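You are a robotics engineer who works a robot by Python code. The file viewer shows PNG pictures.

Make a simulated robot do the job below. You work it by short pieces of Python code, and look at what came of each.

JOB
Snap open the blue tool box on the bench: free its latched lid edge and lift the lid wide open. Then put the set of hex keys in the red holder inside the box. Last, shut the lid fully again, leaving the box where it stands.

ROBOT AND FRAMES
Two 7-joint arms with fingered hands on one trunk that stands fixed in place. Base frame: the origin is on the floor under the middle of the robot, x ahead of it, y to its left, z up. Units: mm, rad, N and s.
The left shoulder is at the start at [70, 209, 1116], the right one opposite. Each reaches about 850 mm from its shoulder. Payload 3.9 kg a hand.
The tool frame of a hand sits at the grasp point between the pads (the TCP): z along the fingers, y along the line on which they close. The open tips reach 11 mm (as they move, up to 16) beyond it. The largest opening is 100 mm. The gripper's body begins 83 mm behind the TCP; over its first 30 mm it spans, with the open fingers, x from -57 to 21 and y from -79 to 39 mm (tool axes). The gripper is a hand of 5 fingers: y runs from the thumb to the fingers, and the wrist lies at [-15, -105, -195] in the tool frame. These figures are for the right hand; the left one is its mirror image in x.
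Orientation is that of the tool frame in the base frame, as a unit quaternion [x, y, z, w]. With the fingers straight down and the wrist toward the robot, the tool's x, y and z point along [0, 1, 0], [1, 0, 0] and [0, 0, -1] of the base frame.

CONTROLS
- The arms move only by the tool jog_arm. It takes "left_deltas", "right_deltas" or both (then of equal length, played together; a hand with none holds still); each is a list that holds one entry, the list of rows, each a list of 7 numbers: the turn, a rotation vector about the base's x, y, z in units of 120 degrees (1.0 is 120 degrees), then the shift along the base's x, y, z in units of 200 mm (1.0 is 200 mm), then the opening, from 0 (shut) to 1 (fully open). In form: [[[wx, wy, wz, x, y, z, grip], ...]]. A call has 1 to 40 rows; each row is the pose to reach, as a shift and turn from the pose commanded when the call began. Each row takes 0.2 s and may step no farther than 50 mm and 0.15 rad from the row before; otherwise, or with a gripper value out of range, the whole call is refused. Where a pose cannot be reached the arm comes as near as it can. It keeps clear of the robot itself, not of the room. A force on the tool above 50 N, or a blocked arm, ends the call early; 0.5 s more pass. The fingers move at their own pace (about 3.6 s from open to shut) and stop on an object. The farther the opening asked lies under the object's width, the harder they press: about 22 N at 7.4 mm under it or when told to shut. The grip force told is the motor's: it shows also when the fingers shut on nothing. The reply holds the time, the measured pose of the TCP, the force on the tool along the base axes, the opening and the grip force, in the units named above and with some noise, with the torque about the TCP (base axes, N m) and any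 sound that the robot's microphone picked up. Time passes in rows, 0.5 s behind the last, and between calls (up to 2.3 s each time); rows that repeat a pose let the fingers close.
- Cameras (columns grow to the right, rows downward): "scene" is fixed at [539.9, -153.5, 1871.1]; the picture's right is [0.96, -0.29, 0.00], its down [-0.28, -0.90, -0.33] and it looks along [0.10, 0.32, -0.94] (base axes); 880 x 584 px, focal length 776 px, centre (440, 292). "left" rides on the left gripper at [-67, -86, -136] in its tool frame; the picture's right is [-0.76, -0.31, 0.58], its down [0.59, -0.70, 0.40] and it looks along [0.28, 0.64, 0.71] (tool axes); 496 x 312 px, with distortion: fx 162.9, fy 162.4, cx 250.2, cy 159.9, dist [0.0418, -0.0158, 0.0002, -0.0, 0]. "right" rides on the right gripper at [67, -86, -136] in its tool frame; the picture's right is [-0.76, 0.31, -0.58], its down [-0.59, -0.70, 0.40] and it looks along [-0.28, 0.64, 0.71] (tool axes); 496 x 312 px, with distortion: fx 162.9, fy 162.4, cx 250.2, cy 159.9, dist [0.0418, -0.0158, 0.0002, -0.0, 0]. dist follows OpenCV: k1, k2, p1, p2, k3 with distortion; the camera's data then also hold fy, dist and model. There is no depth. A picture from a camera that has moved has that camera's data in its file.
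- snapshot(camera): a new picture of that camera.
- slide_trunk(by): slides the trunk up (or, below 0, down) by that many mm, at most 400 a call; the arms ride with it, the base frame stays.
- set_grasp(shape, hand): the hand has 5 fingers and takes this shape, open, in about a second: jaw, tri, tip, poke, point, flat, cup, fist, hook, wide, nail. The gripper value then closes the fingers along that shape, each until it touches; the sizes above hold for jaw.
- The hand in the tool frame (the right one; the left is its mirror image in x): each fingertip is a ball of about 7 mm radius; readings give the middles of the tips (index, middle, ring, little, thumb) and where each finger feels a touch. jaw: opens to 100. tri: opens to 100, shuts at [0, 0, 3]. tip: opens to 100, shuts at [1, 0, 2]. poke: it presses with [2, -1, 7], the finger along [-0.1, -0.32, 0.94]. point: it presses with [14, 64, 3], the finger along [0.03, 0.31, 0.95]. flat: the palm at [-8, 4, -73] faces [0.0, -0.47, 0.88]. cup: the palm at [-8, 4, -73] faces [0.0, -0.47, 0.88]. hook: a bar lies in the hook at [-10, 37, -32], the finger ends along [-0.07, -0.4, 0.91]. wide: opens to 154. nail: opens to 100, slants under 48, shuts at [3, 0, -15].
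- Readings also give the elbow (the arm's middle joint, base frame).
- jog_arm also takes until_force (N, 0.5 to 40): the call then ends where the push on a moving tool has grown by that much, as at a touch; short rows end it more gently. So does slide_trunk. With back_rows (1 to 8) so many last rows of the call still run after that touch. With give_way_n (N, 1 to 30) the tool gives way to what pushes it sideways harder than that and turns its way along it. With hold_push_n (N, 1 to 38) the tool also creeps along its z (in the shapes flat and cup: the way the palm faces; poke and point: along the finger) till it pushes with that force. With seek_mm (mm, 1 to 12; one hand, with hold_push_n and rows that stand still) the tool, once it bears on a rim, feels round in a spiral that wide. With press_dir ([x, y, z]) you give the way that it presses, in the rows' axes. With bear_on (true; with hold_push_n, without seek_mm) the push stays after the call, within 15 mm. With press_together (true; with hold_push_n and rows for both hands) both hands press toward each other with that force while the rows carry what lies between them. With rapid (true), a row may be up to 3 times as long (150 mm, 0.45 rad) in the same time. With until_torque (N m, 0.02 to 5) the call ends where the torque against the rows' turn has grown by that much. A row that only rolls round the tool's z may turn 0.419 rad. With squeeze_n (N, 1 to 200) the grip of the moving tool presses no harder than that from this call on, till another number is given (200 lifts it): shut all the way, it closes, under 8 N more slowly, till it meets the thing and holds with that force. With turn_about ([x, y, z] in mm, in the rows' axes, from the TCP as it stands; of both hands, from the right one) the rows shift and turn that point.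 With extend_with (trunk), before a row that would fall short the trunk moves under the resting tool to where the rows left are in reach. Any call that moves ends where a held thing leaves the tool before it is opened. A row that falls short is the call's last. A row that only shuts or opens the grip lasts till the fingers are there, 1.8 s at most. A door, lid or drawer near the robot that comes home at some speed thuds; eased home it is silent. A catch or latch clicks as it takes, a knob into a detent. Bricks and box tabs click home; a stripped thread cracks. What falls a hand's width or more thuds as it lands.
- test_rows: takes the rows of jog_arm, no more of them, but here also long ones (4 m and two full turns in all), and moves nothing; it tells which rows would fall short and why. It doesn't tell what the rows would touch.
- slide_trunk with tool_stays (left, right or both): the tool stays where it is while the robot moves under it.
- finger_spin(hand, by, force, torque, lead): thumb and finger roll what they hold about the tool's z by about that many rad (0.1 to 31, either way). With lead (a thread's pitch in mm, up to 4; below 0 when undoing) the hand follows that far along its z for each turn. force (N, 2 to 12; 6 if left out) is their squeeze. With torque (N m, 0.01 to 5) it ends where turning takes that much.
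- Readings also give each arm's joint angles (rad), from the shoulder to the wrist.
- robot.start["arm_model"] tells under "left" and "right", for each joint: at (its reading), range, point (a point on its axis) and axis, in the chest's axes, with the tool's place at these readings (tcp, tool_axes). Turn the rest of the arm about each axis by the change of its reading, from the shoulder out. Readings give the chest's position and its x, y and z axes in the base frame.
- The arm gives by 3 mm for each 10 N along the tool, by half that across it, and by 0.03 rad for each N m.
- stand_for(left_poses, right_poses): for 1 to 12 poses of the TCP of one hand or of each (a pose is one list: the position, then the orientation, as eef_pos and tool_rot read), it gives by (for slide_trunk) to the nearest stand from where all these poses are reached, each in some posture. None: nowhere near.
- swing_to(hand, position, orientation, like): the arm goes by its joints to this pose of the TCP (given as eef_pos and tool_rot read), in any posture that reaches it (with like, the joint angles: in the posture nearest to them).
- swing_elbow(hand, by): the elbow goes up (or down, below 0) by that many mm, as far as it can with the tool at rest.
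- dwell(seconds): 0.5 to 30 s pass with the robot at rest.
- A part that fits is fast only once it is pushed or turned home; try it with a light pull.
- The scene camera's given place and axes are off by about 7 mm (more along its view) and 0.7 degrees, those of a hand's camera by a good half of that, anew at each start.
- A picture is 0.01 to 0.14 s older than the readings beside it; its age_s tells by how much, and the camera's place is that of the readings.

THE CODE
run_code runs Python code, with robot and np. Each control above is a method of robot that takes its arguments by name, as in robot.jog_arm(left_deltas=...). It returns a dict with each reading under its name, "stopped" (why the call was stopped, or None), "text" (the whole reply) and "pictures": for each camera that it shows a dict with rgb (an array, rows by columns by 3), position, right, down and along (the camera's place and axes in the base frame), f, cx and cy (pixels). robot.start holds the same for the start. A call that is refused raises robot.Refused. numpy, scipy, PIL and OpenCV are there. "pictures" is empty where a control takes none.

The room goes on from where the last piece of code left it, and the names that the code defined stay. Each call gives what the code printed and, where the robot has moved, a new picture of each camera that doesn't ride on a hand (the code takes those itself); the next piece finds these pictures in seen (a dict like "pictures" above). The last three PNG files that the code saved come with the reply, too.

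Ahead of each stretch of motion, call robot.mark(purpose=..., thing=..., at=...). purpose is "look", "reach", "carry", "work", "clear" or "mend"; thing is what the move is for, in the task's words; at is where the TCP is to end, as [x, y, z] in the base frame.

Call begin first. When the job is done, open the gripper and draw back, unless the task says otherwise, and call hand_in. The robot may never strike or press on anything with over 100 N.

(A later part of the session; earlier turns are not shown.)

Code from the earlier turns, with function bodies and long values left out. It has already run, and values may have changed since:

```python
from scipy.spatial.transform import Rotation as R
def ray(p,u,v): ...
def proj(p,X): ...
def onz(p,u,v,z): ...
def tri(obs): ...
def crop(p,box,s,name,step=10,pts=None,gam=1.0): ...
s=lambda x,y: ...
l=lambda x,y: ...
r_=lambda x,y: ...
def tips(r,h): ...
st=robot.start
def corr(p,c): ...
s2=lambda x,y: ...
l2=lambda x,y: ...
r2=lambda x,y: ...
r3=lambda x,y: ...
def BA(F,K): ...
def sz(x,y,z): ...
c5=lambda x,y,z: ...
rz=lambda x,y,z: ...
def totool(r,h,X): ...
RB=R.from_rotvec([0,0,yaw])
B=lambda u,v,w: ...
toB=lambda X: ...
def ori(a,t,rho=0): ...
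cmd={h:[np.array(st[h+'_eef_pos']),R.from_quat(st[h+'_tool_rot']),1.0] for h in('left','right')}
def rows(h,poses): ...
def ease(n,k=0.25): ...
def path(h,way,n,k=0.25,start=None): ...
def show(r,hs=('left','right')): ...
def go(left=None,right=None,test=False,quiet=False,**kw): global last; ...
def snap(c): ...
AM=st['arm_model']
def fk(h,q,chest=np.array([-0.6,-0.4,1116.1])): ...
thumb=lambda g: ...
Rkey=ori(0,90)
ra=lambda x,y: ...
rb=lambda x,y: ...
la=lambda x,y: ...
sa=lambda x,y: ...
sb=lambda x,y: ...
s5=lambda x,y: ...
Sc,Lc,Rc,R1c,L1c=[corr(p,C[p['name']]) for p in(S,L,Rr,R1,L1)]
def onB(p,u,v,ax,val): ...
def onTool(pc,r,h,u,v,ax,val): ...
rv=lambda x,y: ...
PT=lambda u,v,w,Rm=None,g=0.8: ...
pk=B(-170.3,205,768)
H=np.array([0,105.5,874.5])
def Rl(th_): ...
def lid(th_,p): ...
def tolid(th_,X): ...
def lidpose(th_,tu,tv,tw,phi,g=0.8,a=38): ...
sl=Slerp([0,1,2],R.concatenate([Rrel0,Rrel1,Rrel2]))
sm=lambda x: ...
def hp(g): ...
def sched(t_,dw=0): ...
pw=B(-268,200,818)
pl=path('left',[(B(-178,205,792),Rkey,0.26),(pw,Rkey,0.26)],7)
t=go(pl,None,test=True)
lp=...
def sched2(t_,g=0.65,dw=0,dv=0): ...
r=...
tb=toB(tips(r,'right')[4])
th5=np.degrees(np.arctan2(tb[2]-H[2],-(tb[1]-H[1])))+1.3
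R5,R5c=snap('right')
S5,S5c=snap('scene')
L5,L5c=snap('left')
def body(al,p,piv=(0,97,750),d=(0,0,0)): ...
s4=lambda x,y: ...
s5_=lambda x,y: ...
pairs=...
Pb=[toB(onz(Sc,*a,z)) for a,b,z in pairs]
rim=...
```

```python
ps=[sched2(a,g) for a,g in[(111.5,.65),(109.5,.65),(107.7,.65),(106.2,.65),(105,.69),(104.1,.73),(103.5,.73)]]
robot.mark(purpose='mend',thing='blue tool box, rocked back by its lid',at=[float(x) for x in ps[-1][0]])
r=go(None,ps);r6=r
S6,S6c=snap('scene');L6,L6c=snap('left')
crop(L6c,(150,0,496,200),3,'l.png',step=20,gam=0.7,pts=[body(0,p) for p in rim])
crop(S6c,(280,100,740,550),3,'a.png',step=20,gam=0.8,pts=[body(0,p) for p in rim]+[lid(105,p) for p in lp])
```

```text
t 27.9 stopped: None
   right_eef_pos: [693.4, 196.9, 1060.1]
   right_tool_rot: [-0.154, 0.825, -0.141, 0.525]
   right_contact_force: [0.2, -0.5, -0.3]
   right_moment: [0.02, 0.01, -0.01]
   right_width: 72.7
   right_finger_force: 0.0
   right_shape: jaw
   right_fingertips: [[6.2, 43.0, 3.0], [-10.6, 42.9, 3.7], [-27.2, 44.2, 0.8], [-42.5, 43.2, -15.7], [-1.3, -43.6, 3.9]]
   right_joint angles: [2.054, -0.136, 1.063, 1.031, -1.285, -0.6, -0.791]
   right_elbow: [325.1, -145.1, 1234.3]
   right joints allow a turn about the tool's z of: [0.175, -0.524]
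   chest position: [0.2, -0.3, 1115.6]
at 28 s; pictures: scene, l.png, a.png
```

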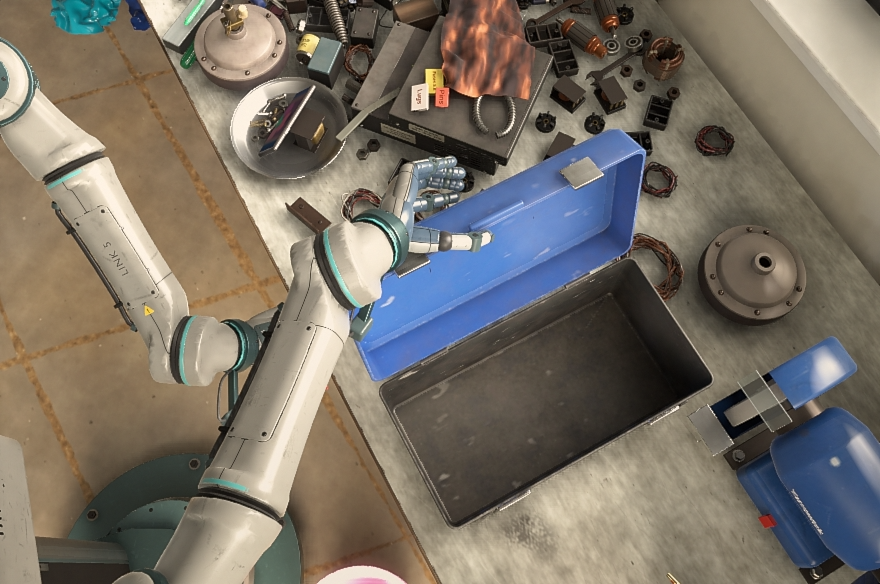

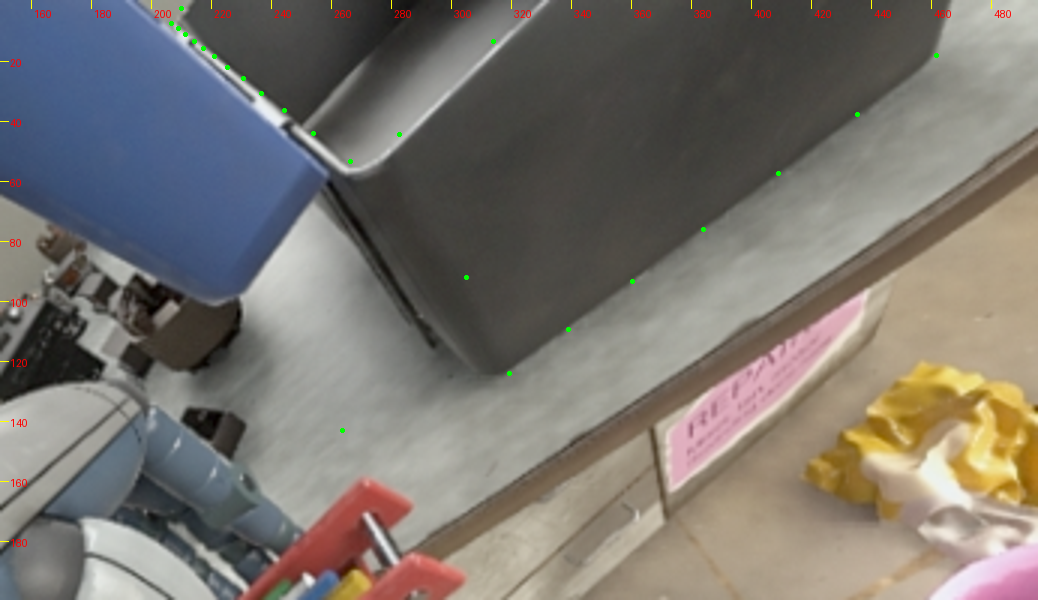

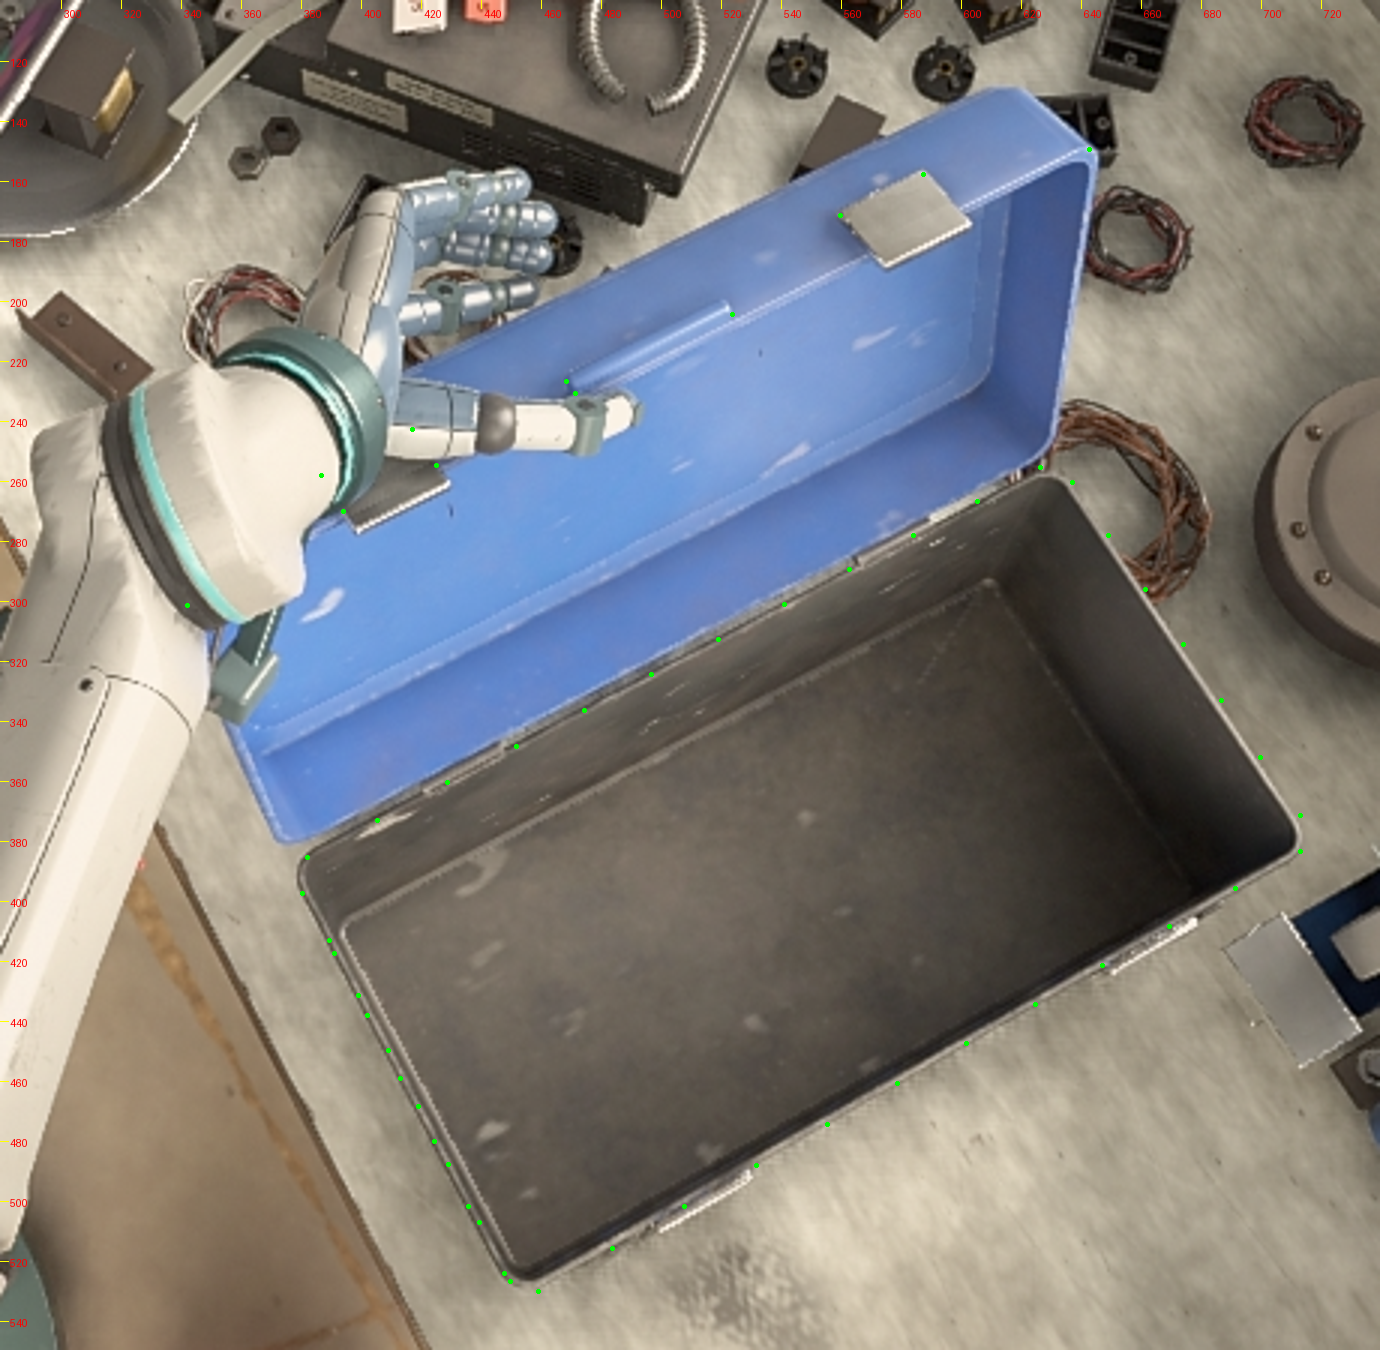

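```python
chest=np.array(r6['chest position'])
def ik(h,q,p,Rm):
    q=np.array(q,float);lim=np.array(AM[h]['range'])
    for it in range(30):
        p0,R0,_=fk(h,q,chest);e=np.r_[(p-p0)/300,(Rm*R0.inv()).as_rotvec()]
        if np.linalg.norm(e)<1e-4:break
        J=np.zeros((6,7))
        for i in range(7):
            d=q.copy();d[i]+=1e-4;p1,R1_,_=fk(h,d,chest);J[:,i]=np.r_[(p1-p0)/300,(R1_*R0.inv()).as_rotvec()]/1e-4
        q=np.clip(q+J.T@np.linalg.solve(J@J.T+1e-4*np.eye(6),e),lim[:,0],lim[:,1])
    return q
def seg(a,b,r1,r2,n=12): return [(*(a+(b-a)*t),r1+(r2-r1)*t) for t in np.linspace(0,1,n)]
def spheres(h,q):
    p,Rm,J=fk(h,q,chest);m=np.array([1 if h=='right' else -1,1,1]);T=lambda v:p+Rm.apply(np.array(v)*m)
    return {'upper':np.array(seg(J[1],J[3],58,55)),'fore':np.array(seg(J[3],J[4],55,46)+seg(J[4],J[5],46,42)),'wrist':np.array(seg(J[5],T([-15,-45,-115]),50,36)),
     'cam':np.array(seg(T([75,-105,-158]),T([67,-86,-136]),20,8,3)),
     'hand':np.array(seg(T([-15,-45,-115]),T([5,20,-78]),30,16)+seg(T([-25,-45,-115]),T([-42,12,-82]),26,16)+seg(T([-11,25,-76]),T([-11,40,-35]),12,11,4)+seg(T([-11,40,-35]),T([-11,18,4]),10,8,4)+seg(T([0,-35,-90]),T([0,-45,-22]),20,11,6)),
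     'keys':np.array(seg(T([40,-4,3]),T([-46,-4,3]),22,22))},J
SR,JR=spheres('right',r6['right_joint angles']);print(JR[[3,5]].round(),toB(SR['cam'][:,:3]).round())
lidpts=np.array([lid(105,(u,v,w)) for u in(-202,-170,-140) for v in np.linspace(-105,105,22) for w in(876,903,931)])
rimpts=np.array([B(u,v,w) for w in(875,830,790) for u,v in [(u,v) for u in np.linspace(-200,200,41) for v in(-100,100)]+[(u,v) for u in(-200,-195) for v in np.linspace(-100,100,21)]])
def check(ps,q):
    for p,Rm,g in ps:
        q=ik('left',q,p,Rm);SL,J=spheres('left',q)
        def md(Pts,rad):
            return min(((np.linalg.norm(a[:,None,:3]-Pts[None],axis=2)-a[:,3:4]-rad).min().round(),k) for k,a in SL.items())
        arm=min((*md(b[:,:3],b[:,3]),k) for k,b in SR.items())
        print(toB(p).round(),'elb',J[3].round(),'wr',J[5].round(),q.round(2),'arm',*arm,'lid',*md(lidpts,0),'box',*md(rimpts,0))
    return q
gk=0.15
wayL=[(B(-272,100,862),ori(2,78),gk),(B(-250,20,912),ori(5,66),gk),(B(-175,-15,922),ori(8,62),gk),(B(-100,-18,890),ori(10,68),gk)]
wayL2=[(B(-85,-18,840),ori(10,80),gk),(B(-85,-18,786),ori(10,90),gk)]
pl=path('left',wayL+wayL2,20)
check(pl,r6['left_joint angles']);go(pl,None,test=True)
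```

```text
[[ 327. -144. 1234.]
 [ 534.  120. 1192.]] [[-202.  108. 1103.]
 [-189.  115. 1098.]
 [-177.  122. 1093.]]
[-269.  195.  820.] elb [ 252.  420. 1194.] wr [ 341.  149. 1014.] [ 2.09  0.89  0.68  2.36 -2.04 -1.33  2.29] arm 151.0 wrist cam lid 35.0 hand box 70.0 keys
[-270.  185.  824.] elb [ 260.  411. 1197.] wr [ 338.  137. 1015.] [ 2.09  0.85  0.7   2.37 -2.03 -1.36  2.34] arm 150.0 wrist cam lid 35.0 hand box 65.0 keys
[-272.  169.  830.] elb [ 273.  397. 1202.] wr [ 334.  119. 1018.] [ 2.07  0.78  0.74  2.37 -2.   -1.42  2.43] arm 147.0 wrist cam lid 26.0 hand box 59.0 keys
[-273.  147.  839.] elb [ 289.  375. 1208.] wr [ 329.   95. 1022.] [ 2.06  0.69  0.79  2.36 -1.96 -1.5   2.53] arm 145.0 wrist cam lid 25.0 hand box 55.0 keys
[-273.  120.  852.] elb [ 305.  346. 1215.] wr [ 324.   65. 1027.] [ 2.05  0.57  0.84  2.33 -1.9  -1.59  2.64] arm 137.0 fore wrist lid 27.0 hand box 43.0 hand
[-271.   92.  867.] elb [ 318.  313. 1223.] wr [ 320.   33. 1032.] [ 2.05  0.45  0.9   2.29 -1.82 -1.69  2.75] arm 119.0 fore fore lid 30.0 hand box 40.0 hand
[-267.   61.  886.] elb [ 327.  277. 1232.] wr [ 318.   -2. 1040.] [ 2.06  0.32  0.95  2.22 -1.73 -1.79  2.84] arm 97.0 fore fore lid 49.0 keys box 43.0 hand
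[-259.   33.  905.] elb [ 330.  245. 1238.] wr [ 321.  -33. 1046.] [ 2.07  0.21  0.99  2.14 -1.66 -1.87  2.89] arm 77.0 fore fore lid 49.0 keys box 42.0 keys
[-244.   15.  914.] elb [ 332.  226. 1238.] wr [ 333.  -54. 1047.] [ 2.06  0.15  1.    2.05 -1.64 -1.9   2.9 ] arm 62.0 fore fore lid 51.0 keys box 33.0 keys
[-216.   -1.  919.] elb [ 336.  213. 1230.] wr [ 361.  -69. 1046.] [ 2.03  0.1   1.    1.92 -1.66 -1.88  2.85] arm 47.0 fore fore lid 52.0 keys box 20.0 keys
[-182.  -13.  922.] elb [ 341.  206. 1219.] wr [ 394.  -79. 1045.] [ 1.99  0.08  1.    1.79 -1.71 -1.84  2.76] arm 33.0 fore fore lid 62.0 keys box 21.0 keys
[-149.  -18.  918.] elb [ 346.  204. 1205.] wr [ 430.  -80. 1043.] [ 1.94  0.07  1.    1.66 -1.76 -1.76  2.66] arm 26.0 fore fore lid 66.0 keys box 31.0 hand
[-115.  -18.  903.] elb [ 351.  204. 1188.] wr [ 470.  -74. 1037.] [ 1.88  0.07  1.    1.52 -1.8  -1.65  2.53] arm 22.0 fore fore lid 63.0 keys box 26.0 keys
[-97. -18. 885.] elb [ 354.  202. 1173.] wr [ 496.  -69. 1030.] [ 1.82  0.07  1.01  1.41 -1.81 -1.56  2.42] arm 24.0 fore fore lid 62.0 fore box 21.0 keys
[-88. -18. 862.] elb [ 357.  202. 1157.] wr [ 519.  -62. 1023.] [ 1.77  0.07  1.03  1.31 -1.78 -1.46  2.3 ] arm 13.0 fore cam lid 47.0 fore box 23.0 keys
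[-85. -18. 838.] elb [ 359.  201. 1142.] wr [ 537.  -55. 1013.] [ 1.71  0.06  1.05  1.23 -1.73 -1.39  2.19] arm 6.0 fore cam lid 35.0 fore box 20.0 keys
[-85. -18. 818.] elb [ 359.  199. 1128.] wr [ 549.  -51. 1002.] [ 1.66  0.06  1.06  1.16 -1.7  -1.35  2.11] arm 7.0 fore cam lid 29.0 fore box 23.0 keys
[-85. -18. 802.] elb [ 360.  196. 1117.] wr [558. -47. 991.] [ 1.62  0.05  1.08  1.1  -1.67 -1.32  2.04] arm 10.0 fore cam lid 24.0 fore box 21.0 keys
[-85. -18. 791.] elb [ 359.  193. 1109.] wr [564. -45. 984.] [ 1.6   0.04  1.08  1.06 -1.66 -1.3   2.  ] arm 13.0 fore cam lid 21.0 fore box 20.0 keys
[-85. -18. 786.] elb [ 359.  192. 1106.] wr [566. -44. 981.] [ 1.58  0.03  1.09  1.04 -1.65 -1.29  1.98] arm 15.0 fore cam lid 19.0 fore box 21.0 keys
every row is in reach
left fingertips at the last pose, as now bent (base frame): [[689.0, -21.0, 782.0], [683.0, -5.0, 782.0], [676.0, 10.0, 786.0], [667.0, 23.0, 797.0], [642.0, -32.0, 783.0]]
at 28 s; pictures: scene
```

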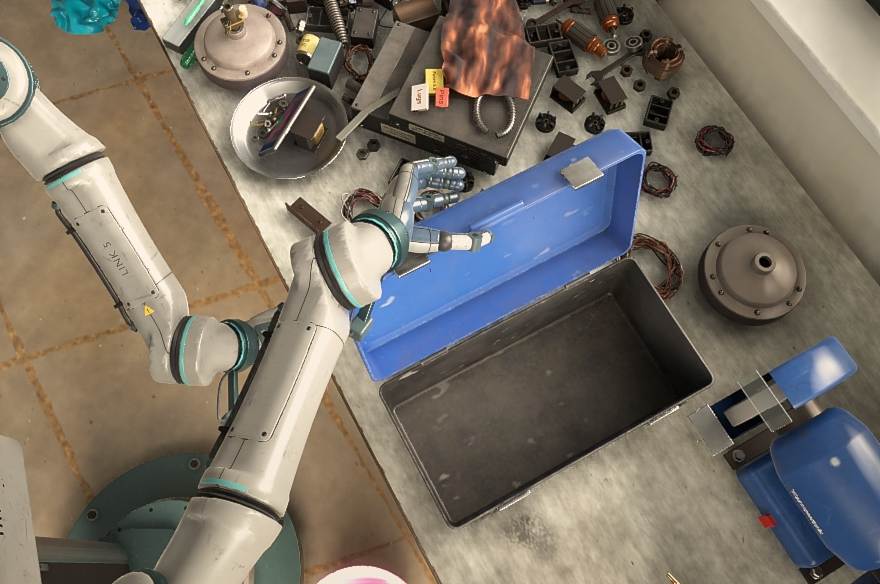

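```python
q=np.array(st['left_joint angles']);a0=[np.array(st['left_eef_pos']),R.from_quat(st['left_tool_rot']),1]
for tgt in[np.array([543.7,185.8,849]),pk,pw]:
    for p,Rm,g in path('left',[(tgt,Rkey,1)],12,start=a0): q=ik('left',q,p,Rm)
    a0=[tgt,Rkey,1];print(q.round(2),fk('left',q,chest)[2][3].round())
def clear(ps,q):
    m=np.full(3,1e9);qm=0
    for p,Rm,g in ps:
        q=ik('left',q,p,Rm);SL,J=spheres('left',q);a=np.vstack(list(SL.values()));b=np.vstack(list(SR.values()))
        f=lambda Pts,rad:(np.linalg.norm(a[:,None,:3]-Pts[None],axis=2)-a[:,3:4]-rad).min()
        m=np.minimum(m,[f(b[:,:3],b[:,3]),f(lidpts,0),f(rimpts,0)]);qm=max(qm,abs(q[6]))
    return m.round(),round(qm,2),J[3].round()
def mk(u,v,a,t):
    return [(B(-280,100,862),ori(0,80),gk),(B(-256,20,915),ori(0,68),gk),(B(-185,v+5,925),ori(a*.25,64),gk),(B(u-12,v,888),ori(a*.6,68),gk),(B(u,v,840),ori(a*.85,(t+68)/2),gk),(B(u,v,786),ori(a,t),gk)]
for u,v,a,t in[(-100,-20,10,88),(-100,-25,25,88),(-112,-20,35,88),(-120,-20,50,88),(-125,-10,65,88),(-100,-25,35,82),(-108,-15,50,82),(-85,-25,20,80)]:
    print((u,v,a,t),clear(path('left',mk(u,v,a,t),16),r6['left_joint angles']))
```

```text
[ 2.32  0.66  0.48  2.06 -1.88 -0.9   2.  ] [ 261.  374. 1257.]
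[ 2.06  0.61  0.51  1.96 -2.13 -0.89  2.2 ] [ 297.  363. 1208.]
[ 2.29  0.71  0.47  2.36 -2.06 -1.14  2.38] [ 260.  385. 1245.]
(-100, -20, 10, 88) (array([16., 25., 12.]), np.float64(2.8), array([ 360.,  195., 1115.]))
(-100, -25, 25, 88) (array([19., 25., 13.]), np.float64(2.79), array([ 355.,  158., 1100.]))
(-112, -20, 35, 88) (array([16., 25.,  6.]), np.float64(2.79), array([ 352.,  144., 1098.]))
(-120, -20, 50, 88) (array([12., 27.,  4.]), np.float64(2.8), array([ 339.,  105., 1082.]))
(-125, -10, 65, 88) (array([ 8., 10., -7.]), np.float64(2.88), array([ 312.,   72., 1034.]))
(-100, -25, 35, 82) (array([16., 25.,  3.]), np.float64(2.8), array([ 345.,  121., 1087.]))
(-108, -15, 50, 82) (array([11., 26.,  4.]), np.float64(2.8), array([ 326.,   81., 1065.]))
(-85, -25, 20, 80) (array([18., 25.,  4.]), np.float64(2.8), array([ 355.,  156., 1100.]))
at 28 s; pictures: none, as the robot has not moved
```

```python
wayL=[(B(-280,100,862),ori(0,80),gk),(B(-256,20,915),ori(0,68),gk),(B(-190,-15,925),ori(5,63),gk),(B(-135,-22,912),ori(9,64),gk)]
pl=path('left',wayL,14)
print(clear(pl,r6['left_joint angles']));t=go(pl,None,test=True)
if t['text'].startswith('every'):
    robot.mark(purpose='carry',thing='set of hex keys in the red holder',at=[float(x) for x in B(-90,-22,772)])
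    r=go(pl,None);r7=r
    wayL2=[(B(-100,-22,882),ori(13,70),gk),(B(-88,-22,838),ori(17,81),gk),(B(-88,-22,786),ori(20,90),gk)]
    pl2=path('left',wayL2,9)
    check(pl2,r['left_joint angles']);go(pl2,None,test=True)
    L7,L7c=snap('left');crop(L7c,(0,0,496,312),2.5,'l.png',step=20,gam=0.8)
```

```text
(array([21., 25., 23.]), np.float64(2.8), array([ 347.,  199., 1201.]))
every row is in reach
left fingertips at the last pose, as now bent (base frame): [[641.0, -34.0, 916.0], [635.0, -18.0, 916.0], [627.0, -4.0, 919.0], [614.0, 7.0, 927.0], [598.0, -43.0, 895.0]]
t 31.1 stopped: None
   left_eef_pos: [621.6, -35.6, 912.8]
   left_tool_rot: [0.562, 0.796, 0.181, 0.132]
   left_contact_force: [-0.5, 0.1, -2.3]
   left_moment: [-0.01, -0.01, 0.01]
   left_width: 24.0
   left_finger_force: 16.6
   left_shape: jaw
   left_fingertips: [[-5.6, 17.9, 4.1], [9.8, 17.1, 3.8], [27.0, 16.4, 1.2], [42.4, 11.3, -11.6], [-0.5, -27.8, 2.7]]
   left_touch: [[-5.3, 13.7, 4.4], [10.4, 11.6, 4.4], [26.4, 11.0, 0.2], -, [-0.2, -23.5, 2.8]]
   left_joint angles: [1.93, 0.054, 0.988, 1.59, -1.773, -1.684, 2.601]
   left_elbow: [345.1, 199.0, 1201.3]
   left joints allow a turn about the tool's z of: [1.396, -0.524]
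   chest position: [0.2, 0.2, 1114.4]
[-129.  -22.  908.] elb [ 348.  197. 1198.] wr [ 456.  -81. 1039.] [ 1.91  0.05  0.99  1.56 -1.76 -1.68  2.58] arm 20.0 fore fore lid 67.0 keys box 26.0 keys
[-113.  -22.  897.] elb [ 351.  194. 1186.] wr [ 477.  -81. 1035.] [ 1.87  0.04  0.99  1.46 -1.76 -1.63  2.52] arm 19.0 fore fore lid 66.0 keys box 20.0 keys
[-100.  -22.  881.] elb [ 354.  189. 1172.] wr [ 500.  -81. 1029.] [ 1.82  0.02  1.    1.36 -1.73 -1.58  2.45] arm 21.0 fore fore lid 67.0 keys box 17.0 keys
[-93. -22. 866.] elb [ 356.  185. 1159.] wr [ 517.  -79. 1024.] [ 1.78  0.01  1.01  1.27 -1.7  -1.55  2.38] arm 21.0 fore cam lid 59.0 fore box 19.0 keys
[-89. -22. 850.] elb [ 357.  182. 1147.] wr [ 533.  -77. 1019.] [ 1.73 -0.    1.03  1.19 -1.66 -1.51  2.32] arm 14.0 fore cam lid 50.0 fore box 20.0 keys
[-88. -22. 832.] elb [ 358.  179. 1134.] wr [ 546.  -74. 1011.] [ 1.68 -0.01  1.05  1.11 -1.62 -1.48  2.26] arm 11.0 fore cam lid 43.0 fore box 17.0 keys
[-88. -22. 810.] elb [ 358.  174. 1118.] wr [558. -71. 997.] [ 1.63 -0.03  1.07  1.03 -1.59 -1.45  2.2 ] arm 12.0 fore cam lid 38.0 fore box 20.0 keys
[-88. -22. 793.] elb [ 357.  169. 1105.] wr [567. -68. 986.] [ 1.58 -0.05  1.08  0.96 -1.57 -1.43  2.15] arm 17.0 fore cam lid 35.0 fore box 17.0 keys
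[-88. -22. 786.] elb [ 356.  167. 1100.] wr [570. -66. 981.] [ 1.57 -0.05  1.08  0.93 -1.56 -1.42  2.13] arm 20.0 fore cam lid 34.0 fore box 18.0 keys
every row is in reach
left fingertips at the last pose, as now bent (base frame): [[687.0, -21.0, 782.0], [678.0, -8.0, 782.0], [669.0, 6.0, 785.0], [658.0, 17.0, 797.0], [645.0, -40.0, 783.0]]
at 31 s; pictures: scene, l.png
```

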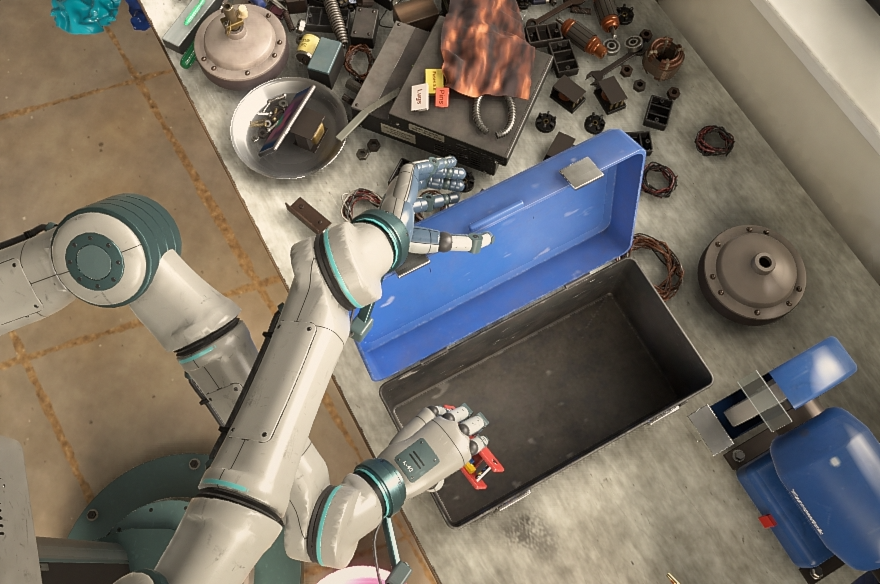

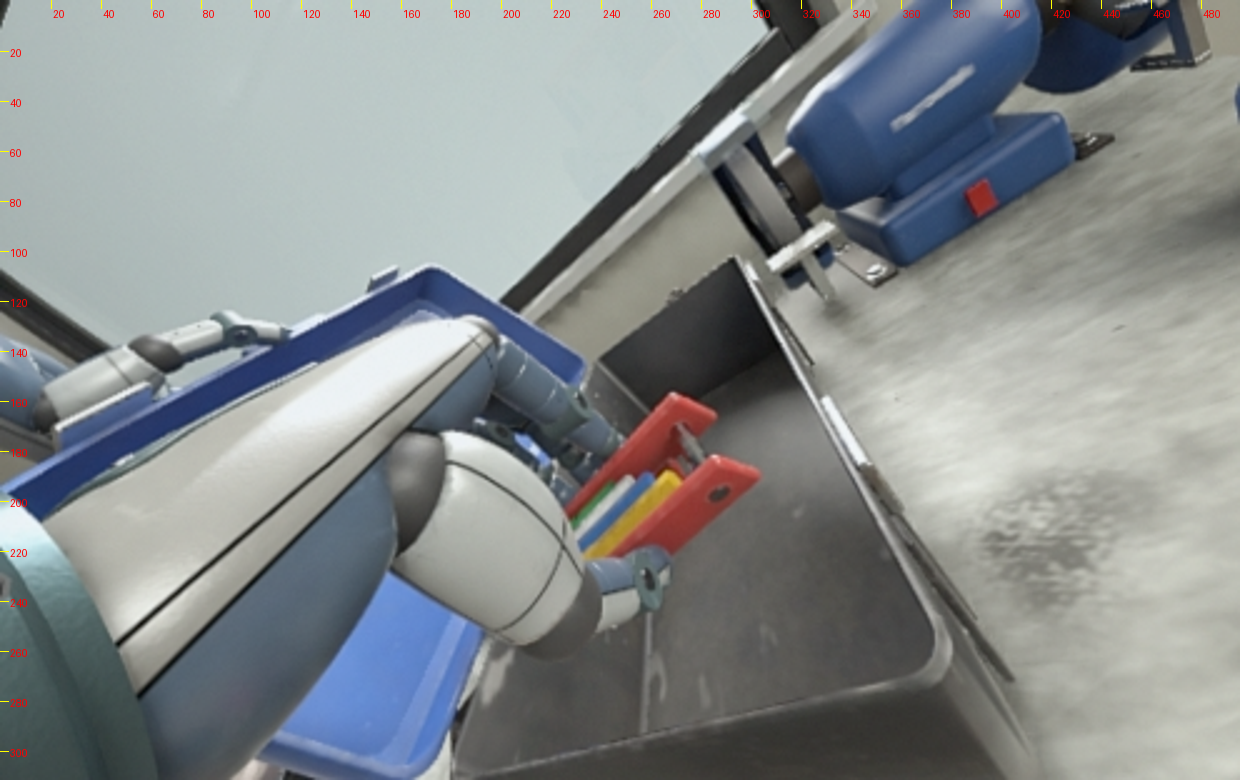

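```python
wayL2=[(B(-104,-22,882),ori(13,67),gk),(B(-94,-22,835),ori(17,77),gk),(B(-97,-22,785),ori(20,89),gk)]
pl2=path('left',wayL2,8)
dn=[(B(-97,-22,z),ori(20,89),gk) for z in(781,777,774,771,768,765)]
m=clear(pl2+dn[:4],r7['left_joint angles']);print(m);t=go(pl2+dn,None,test=True)
if t['text'].startswith('every') and m[0].min()>=10:
    robot.mark(purpose='carry',thing='set of hex keys in the red holder',at=[float(x) for x in B(-97,-22,772)])
    r=go(pl2,None)
    if r['stopped'] is None and np.linalg.norm(r['left_contact_force'])<4:
        r=go(dn,None,until_force=2.5);r8=r
        print(toB(tips(r,'left')))
    L8,L8c=snap('left');crop(L8c,(0,0,496,312),2.5,'l.png',step=20,gam=0.7)
```

```text
(array([21., 37.,  6.]), np.float64(2.59), array([ 356.,  167., 1096.]))
every row is in reach
left fingertips at the last pose, as now bent (base frame): [[679.0, -23.0, 761.0], [669.0, -10.0, 761.0], [660.0, 4.0, 764.0], [648.0, 15.0, 776.0], [636.0, -41.0, 761.0]]
at 31 s; pictures: scene
```

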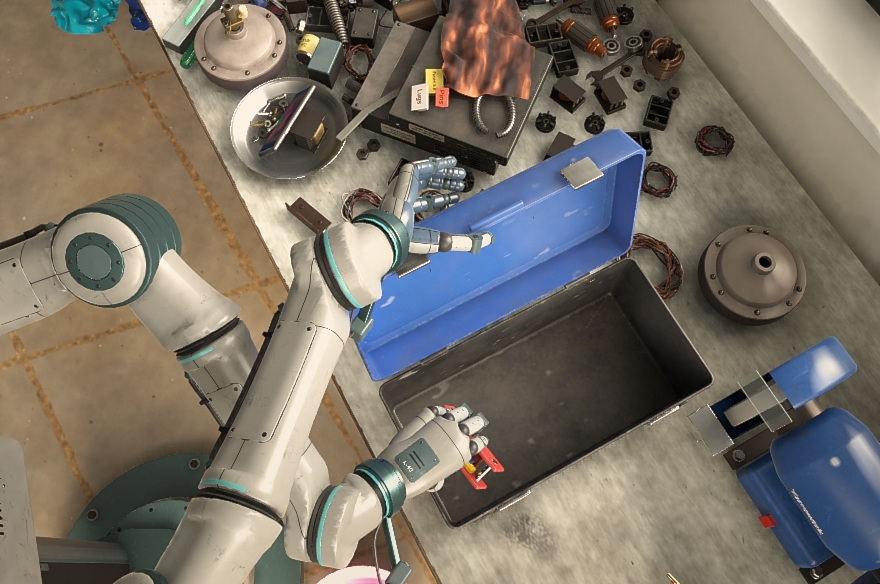

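```python
check(pl2+dn[:4],r7['left_joint angles']);print()
wayL2=[(B(-102,-20,882),ori(12,67),gk),(B(-89,-18,835),ori(14,78),gk),(B(-90,-18,785),ori(15,90),gk)]
pl2=path('left',wayL2,8)
dn=[(B(-90,-18,z),ori(15,90),gk) for z in(781,777,774,771,768,765)]
check(pl2+dn[:4],r7['left_joint angles']);t=go(pl2+dn,None,test=True)
```

```text
[-127.  -22.  906.] elb [ 348.  196. 1196.] wr [ 456.  -82. 1037.] [ 1.91  0.04  0.98  1.55 -1.77 -1.68  2.59] arm 21.0 fore fore lid 67.0 keys box 25.0 keys
[-110.  -22.  891.] elb [ 352.  188. 1181.] wr [ 479.  -84. 1026.] [ 1.86  0.02  0.98  1.44 -1.77 -1.64  2.54] arm 23.0 fore fore lid 65.0 keys box 18.0 keys
[-100.  -22.  870.] elb [ 354.  182. 1164.] wr [ 498.  -85. 1014.] [ 1.8  -0.01  0.98  1.34 -1.74 -1.6   2.49] arm 28.0 fore fore lid 68.0 fore box 18.0 keys
[-95. -22. 848.] elb [ 356.  178. 1148.] wr [ 516.  -83. 1006.] [ 1.74 -0.02  1.    1.24 -1.7  -1.55  2.42] arm 25.0 fore cam lid 57.0 fore box 19.0 keys
[-94. -22. 826.] elb [ 357.  176. 1134.] wr [531. -80. 997.] [ 1.69 -0.03  1.02  1.16 -1.66 -1.51  2.35] arm 21.0 fore cam lid 50.0 fore box 18.0 keys
[-95. -22. 806.] elb [ 358.  173. 1119.] wr [545. -76. 988.] [ 1.64 -0.03  1.04  1.07 -1.62 -1.47  2.28] arm 21.0 fore cam lid 44.0 fore box 19.0 keys
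[-96. -22. 791.] elb [ 357.  172. 1108.] wr [555. -72. 981.] [ 1.6  -0.04  1.06  1.01 -1.59 -1.45  2.22] arm 22.0 fore cam lid 39.0 fore box 17.0 keys
[-97. -22. 785.] elb [ 357.  171. 1104.] wr [558. -70. 978.] [ 1.58 -0.04  1.07  0.99 -1.57 -1.44  2.2 ] arm 23.0 fore cam lid 37.0 fore box 16.0 wrist
[-97. -22. 781.] elb [ 357.  170. 1102.] wr [558. -70. 974.] [ 1.57 -0.04  1.06  0.99 -1.58 -1.43  2.2 ] arm 25.0 fore cam lid 37.0 fore box 13.0 wrist
[-97. -22. 777.] elb [ 357.  169. 1099.] wr [558. -70. 970.] [ 1.57 -0.05  1.06  0.98 -1.58 -1.42  2.19] arm 27.0 fore cam lid 37.0 fore box 10.0 wrist
[-97. -22. 774.] elb [ 356.  168. 1098.] wr [558. -70. 967.] [ 1.56 -0.05  1.06  0.97 -1.59 -1.42  2.19] arm 28.0 fore cam lid 37.0 fore box 8.0 wrist
[-97. -22. 771.] elb [ 356.  167. 1096.] wr [558. -70. 964.] [ 1.55 -0.05  1.06  0.96 -1.59 -1.41  2.19] arm 30.0 fore cam lid 37.0 fore box 6.0 wrist

[-127.  -22.  907.] elb [ 348.  196. 1196.] wr [ 456.  -81. 1037.] [ 1.91  0.04  0.98  1.55 -1.77 -1.68  2.59] arm 21.0 fore fore lid 66.0 keys box 25.0 keys
[-109.  -21.  892.] elb [ 352.  192. 1182.] wr [ 478.  -80. 1026.] [ 1.86  0.03  0.97  1.45 -1.78 -1.63  2.54] arm 23.0 fore fore lid 64.0 keys box 20.0 keys
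[-97. -19. 871.] elb [ 355.  188. 1167.] wr [ 498.  -78. 1015.] [ 1.81  0.02  0.98  1.36 -1.77 -1.57  2.47] arm 28.0 fore fore lid 64.0 fore box 20.0 keys
[-91. -18. 849.] elb [ 357.  188. 1152.] wr [ 518.  -72. 1009.] [ 1.75  0.02  1.    1.27 -1.74 -1.5   2.37] arm 20.0 fore cam lid 52.0 fore box 23.0 keys
[-89. -18. 828.] elb [ 358.  188. 1138.] wr [ 534.  -67. 1001.] [ 1.7   0.02  1.02  1.19 -1.7  -1.44  2.28] arm 14.0 fore cam lid 43.0 fore box 21.0 keys
[-89. -18. 807.] elb [ 359.  186. 1123.] wr [549. -61. 991.] [ 1.65  0.01  1.04  1.11 -1.65 -1.4   2.19] arm 13.0 fore cam lid 34.0 fore box 23.0 keys
[-90. -18. 791.] elb [ 359.  184. 1111.] wr [560. -56. 983.] [ 1.6   0.    1.06  1.04 -1.62 -1.36  2.11] arm 15.0 fore cam lid 29.0 fore box 21.0 keys
[-90. -18. 785.] elb [ 359.  183. 1106.] wr [564. -54. 980.] [ 1.59  0.    1.07  1.02 -1.6  -1.35  2.08] arm 16.0 fore cam lid 26.0 fore box 21.0 keys
[-90. -18. 781.] elb [ 358.  182. 1104.] wr [564. -54. 976.] [ 1.58 -0.    1.07  1.01 -1.61 -1.35  2.08] arm 19.0 fore cam lid 27.0 fore box 20.0 wrist
[-90. -18. 777.] elb [ 358.  181. 1102.] wr [564. -54. 972.] [ 1.57 -0.01  1.06  1.   -1.61 -1.34  2.08] arm 21.0 fore cam lid 27.0 fore box 17.0 wrist
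[-90. -18. 774.] elb [ 358.  180. 1100.] wr [564. -54. 969.] [ 1.57 -0.01  1.06  0.99 -1.62 -1.33  2.08] arm 23.0 fore cam lid 27.0 fore box 15.0 wrist
[-90. -18. 771.] elb [ 358.  179. 1098.] wr [564. -54. 966.] [ 1.56 -0.01  1.06  0.99 -1.62 -1.33  2.08] arm 25.0 fore cam lid 27.0 fore box 13.0 wrist
every row is in reach
left fingertips at the last pose, as now bent (base frame): [[685.0, -20.0, 761.0], [677.0, -6.0, 761.0], [669.0, 9.0, 764.0], [658.0, 21.0, 776.0], [641.0, -34.0, 762.0]]
at 31 s; pictures: scene
```

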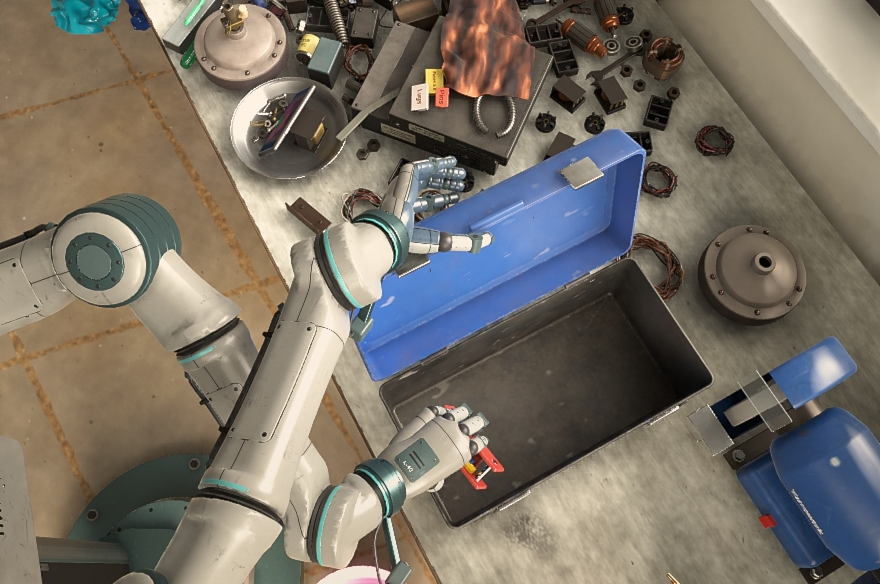

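```python
wayL2=[(B(-103,-21,882),ori(13,67),gk),(B(-92,-21,835),ori(16,77),gk),(B(-89,-21,785),ori(18,90),gk)]
pl2=path('left',wayL2,8)
dn=[(B(-88,-21,z),ori(18,90),gk) for z in(781,777,774,771,768,765)]
robot.mark(purpose='carry',thing='set of hex keys in the red holder',at=[float(x) for x in B(-88,-21,772)])
r=go(pl2,None)
if r['stopped'] is None and np.linalg.norm(np.array(r['left_contact_force'])-[0,0,-2])<2.5:
    r=go(dn,None,until_force=2.5);r8=r
    print(toB(tips(r,'left')))
L8,L8c=snap('left');crop(L8c,(0,0,496,312),2.5,'l.png',step=20,gam=0.7)
```

```text
t 33.1 stopped: None
   left_eef_pos: [668.7, -25.2, 784.4]
   left_tool_rot: [0.507, 0.862, -0.001, 0.001]
   left_contact_force: [-0.3, -0.1, -1.3]
   left_moment: [0.03, -0.03, 0.01]
   left_width: 24.0
   left_finger_force: 16.3
   left_shape: jaw
   left_fingertips: [[-5.6, 17.9, 4.1], [9.8, 17.1, 3.8], [27.0, 16.4, 1.2], [42.4, 11.3, -11.6], [-0.5, -27.8, 2.7]]
   left_touch: [[-5.9, 12.5, 4.2], [10.3, 11.9, 3.5], [26.6, 11.2, 0.5], -, [-0.3, -23.5, 3.0]]
   left_joint angles: [1.576, -0.042, 1.059, 0.948, -1.567, -1.374, 2.11]
   left_elbow: [355.0, 171.6, 1105.4]
   left joints allow a turn about the tool's z of: [1.92, -0.349]
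   chest position: [0.0, 0.9, 1116.4]
t 34.4 stopped: stopped in row 4 (left hand): the force on the tool changed by as much as was asked; the commanded pose now lies on the row's line, as far along as the tool got
   left_eef_pos: [669.0, -24.0, 776.3]
   left_tool_rot: [0.508, 0.861, 0.0, 0.001]
   left_contact_force: [-0.4, 0.3, 0.0]
   left_moment: [0.11, 0.04, 0.01]
   left_width: 24.2
   left_finger_force: 16.1
   left_shape: jaw
   left_fingertips: [[-5.6, 17.9, 4.1], [9.8, 17.1, 3.8], [27.0, 16.4, 1.2], [42.4, 11.3, -11.6], [-0.5, -27.8, 2.7]]
   left_touch: [[-6.2, 12.6, 3.2], [9.9, 12.0, 3.9], [26.5, 10.5, 1.7], [42.2, 8.6, -7.2], [-0.6, -22.6, 2.9]]
   left_joint angles: [1.562, -0.054, 1.045, 0.929, -1.571, -1.358, 2.105]
   left_elbow: [355.3, 166.0, 1098.0]
   left joints allow a turn about the tool's z of: [1.047, -0.349]
   chest position: [0.0, 0.8, 1116.4]
   stopped in row 4 (left hand): the force on the tool changed by as much as was asked; the commanded pose now lies on the row's line, as far along as the tool got
[[ -67.7747  -20.8098  772.2279]
 [ -73.2993   -6.4121  772.5005]
 [ -79.2891    9.7313  775.0702]
 [ -88.9215   22.8155  787.8384]
 [-112.8132  -30.0937  773.5726]]
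at 34 s; pictures: scene, l.png
```

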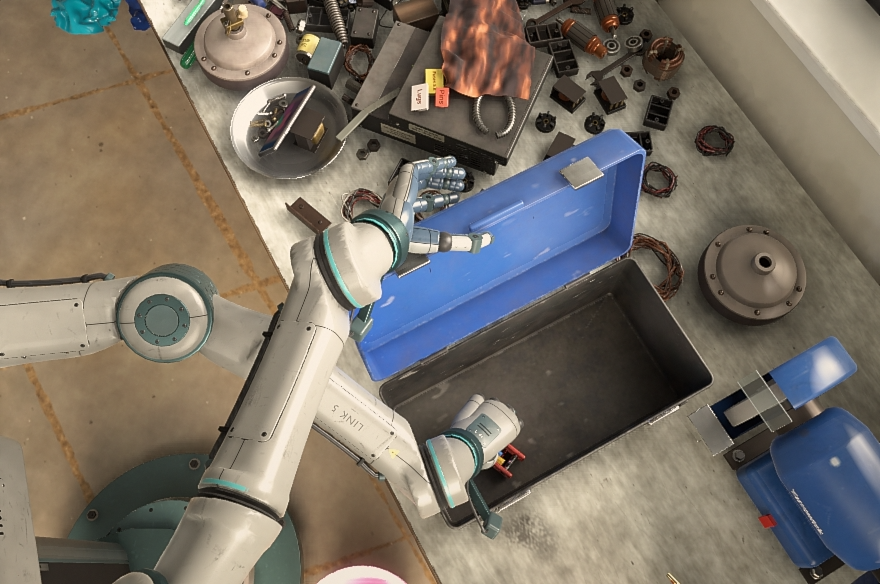

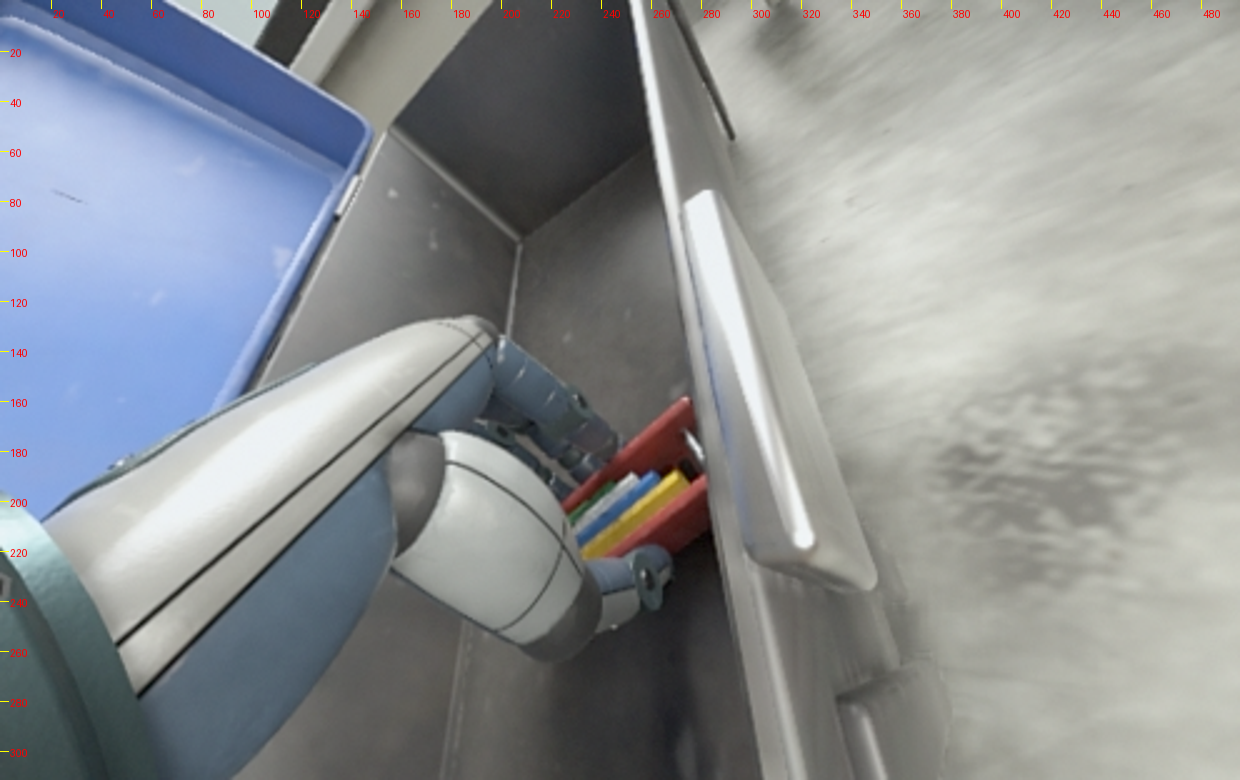

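```python
p0,r0,_=cmd['left'];go_=0.55
wayB=[(B(-90,-21,803),ori(17.5,87),go_),(B(-93,-21,840),ori(16,76),go_),(B(-105,-21,884),ori(13,67),go_),(B(-137,-22,917),ori(9,63),go_),(B(-192,-15,929),ori(5,62),go_),(B(-260,20,920),ori(0,68),go_),(B(-286,100,885),ori(0,80),go_),(B(-286,215,870),ori(-4,88),go_)]
pb=path('left',wayB,19,k=0.2,start=[p0,r0,go_])
m=clear(pb,r8['left_joint angles']);print(m);t=go(pb,None,test=True)
if t['text'].startswith('every') and m[0].min()>=9:
    robot.mark(purpose='clear',thing='set of hex keys in the red holder',at=[float(x) for x in pb[-1][0]])
    r=go([(p0,r0,go_)],None)
    if 'left_touch' not in r and r['left_width']>48:
        r=go(pb,None);r9=r
    S9,S9c=snap('scene');crop(S9c,(280,100,740,550),3,'a.png',step=20,gam=0.8,pts=[body(0,p) for p in rim]+[lid(105,p) for p in lp])
```

```text
(array([13., 32., 18.]), np.float64(2.81), array([ 195.,  458., 1194.]))
every row is in reach
left fingertips at the last pose, as now bent (base frame): [[447.0, 166.0, 866.0], [444.0, 182.0, 866.0], [441.0, 198.0, 869.0], [435.0, 213.0, 881.0], [400.0, 166.0, 866.0]]
t 35.7 stopped: None
   left_eef_pos: [669.0, -24.1, 776.4]
   left_tool_rot: [0.508, 0.862, -0.001, 0.002]
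   left_contact_force: [-0.6, -0.2, 0.1]
   left_mean force: [0.04, -0.04, -0.2]
   left_moment: [-0.01, 0.0, -0.02]
   left_width: 54.0
   left_finger_force: 0.0
   left_shape: jaw
   left_fingertips: [[-5.9, 35.1, 3.9], [11.0, 33.6, 4.6], [28.3, 34.8, 1.0], [43.1, 36.4, -13.4], [0.3, -35.4, 3.4]]
   left_joint angles: [1.562, -0.051, 1.045, 0.93, -1.573, -1.354, 2.107]
   left_elbow: [355.3, 166.0, 1098.0]
   left joints allow a turn about the tool's z of: [1.047, -0.349]
   chest position: [-0.1, 0.8, 1116.4]
t 39.9 stopped: None
   left_eef_pos: [428.6, 170.7, 868.9]
   left_tool_rot: [0.665, 0.747, 0.013, 0.012]
   left_contact_force: [-0.1, -0.2, 0.7]
   left_moment: [-0.03, 0.04, 0.0]
   left_width: 54.0
   left_finger_force: 0.1
   left_shape: jaw
   left_fingertips: [[-5.9, 35.1, 3.9], [11.0, 33.6, 4.6], [28.3, 34.8, 1.0], [43.1, 36.4, -13.4], [0.3, -35.4, 3.4]]
   left_joint angles: [2.316, 1.089, 0.602, 2.512, -1.979, -1.332, 2.086]
   left_elbow: [197.4, 455.6, 1199.3]
   left joints allow a turn about the tool's z of: [3.316, -0.698]
   chest position: [-0.1, 0.9, 1115.9]
at 40 s; pictures: scene, a.png
```

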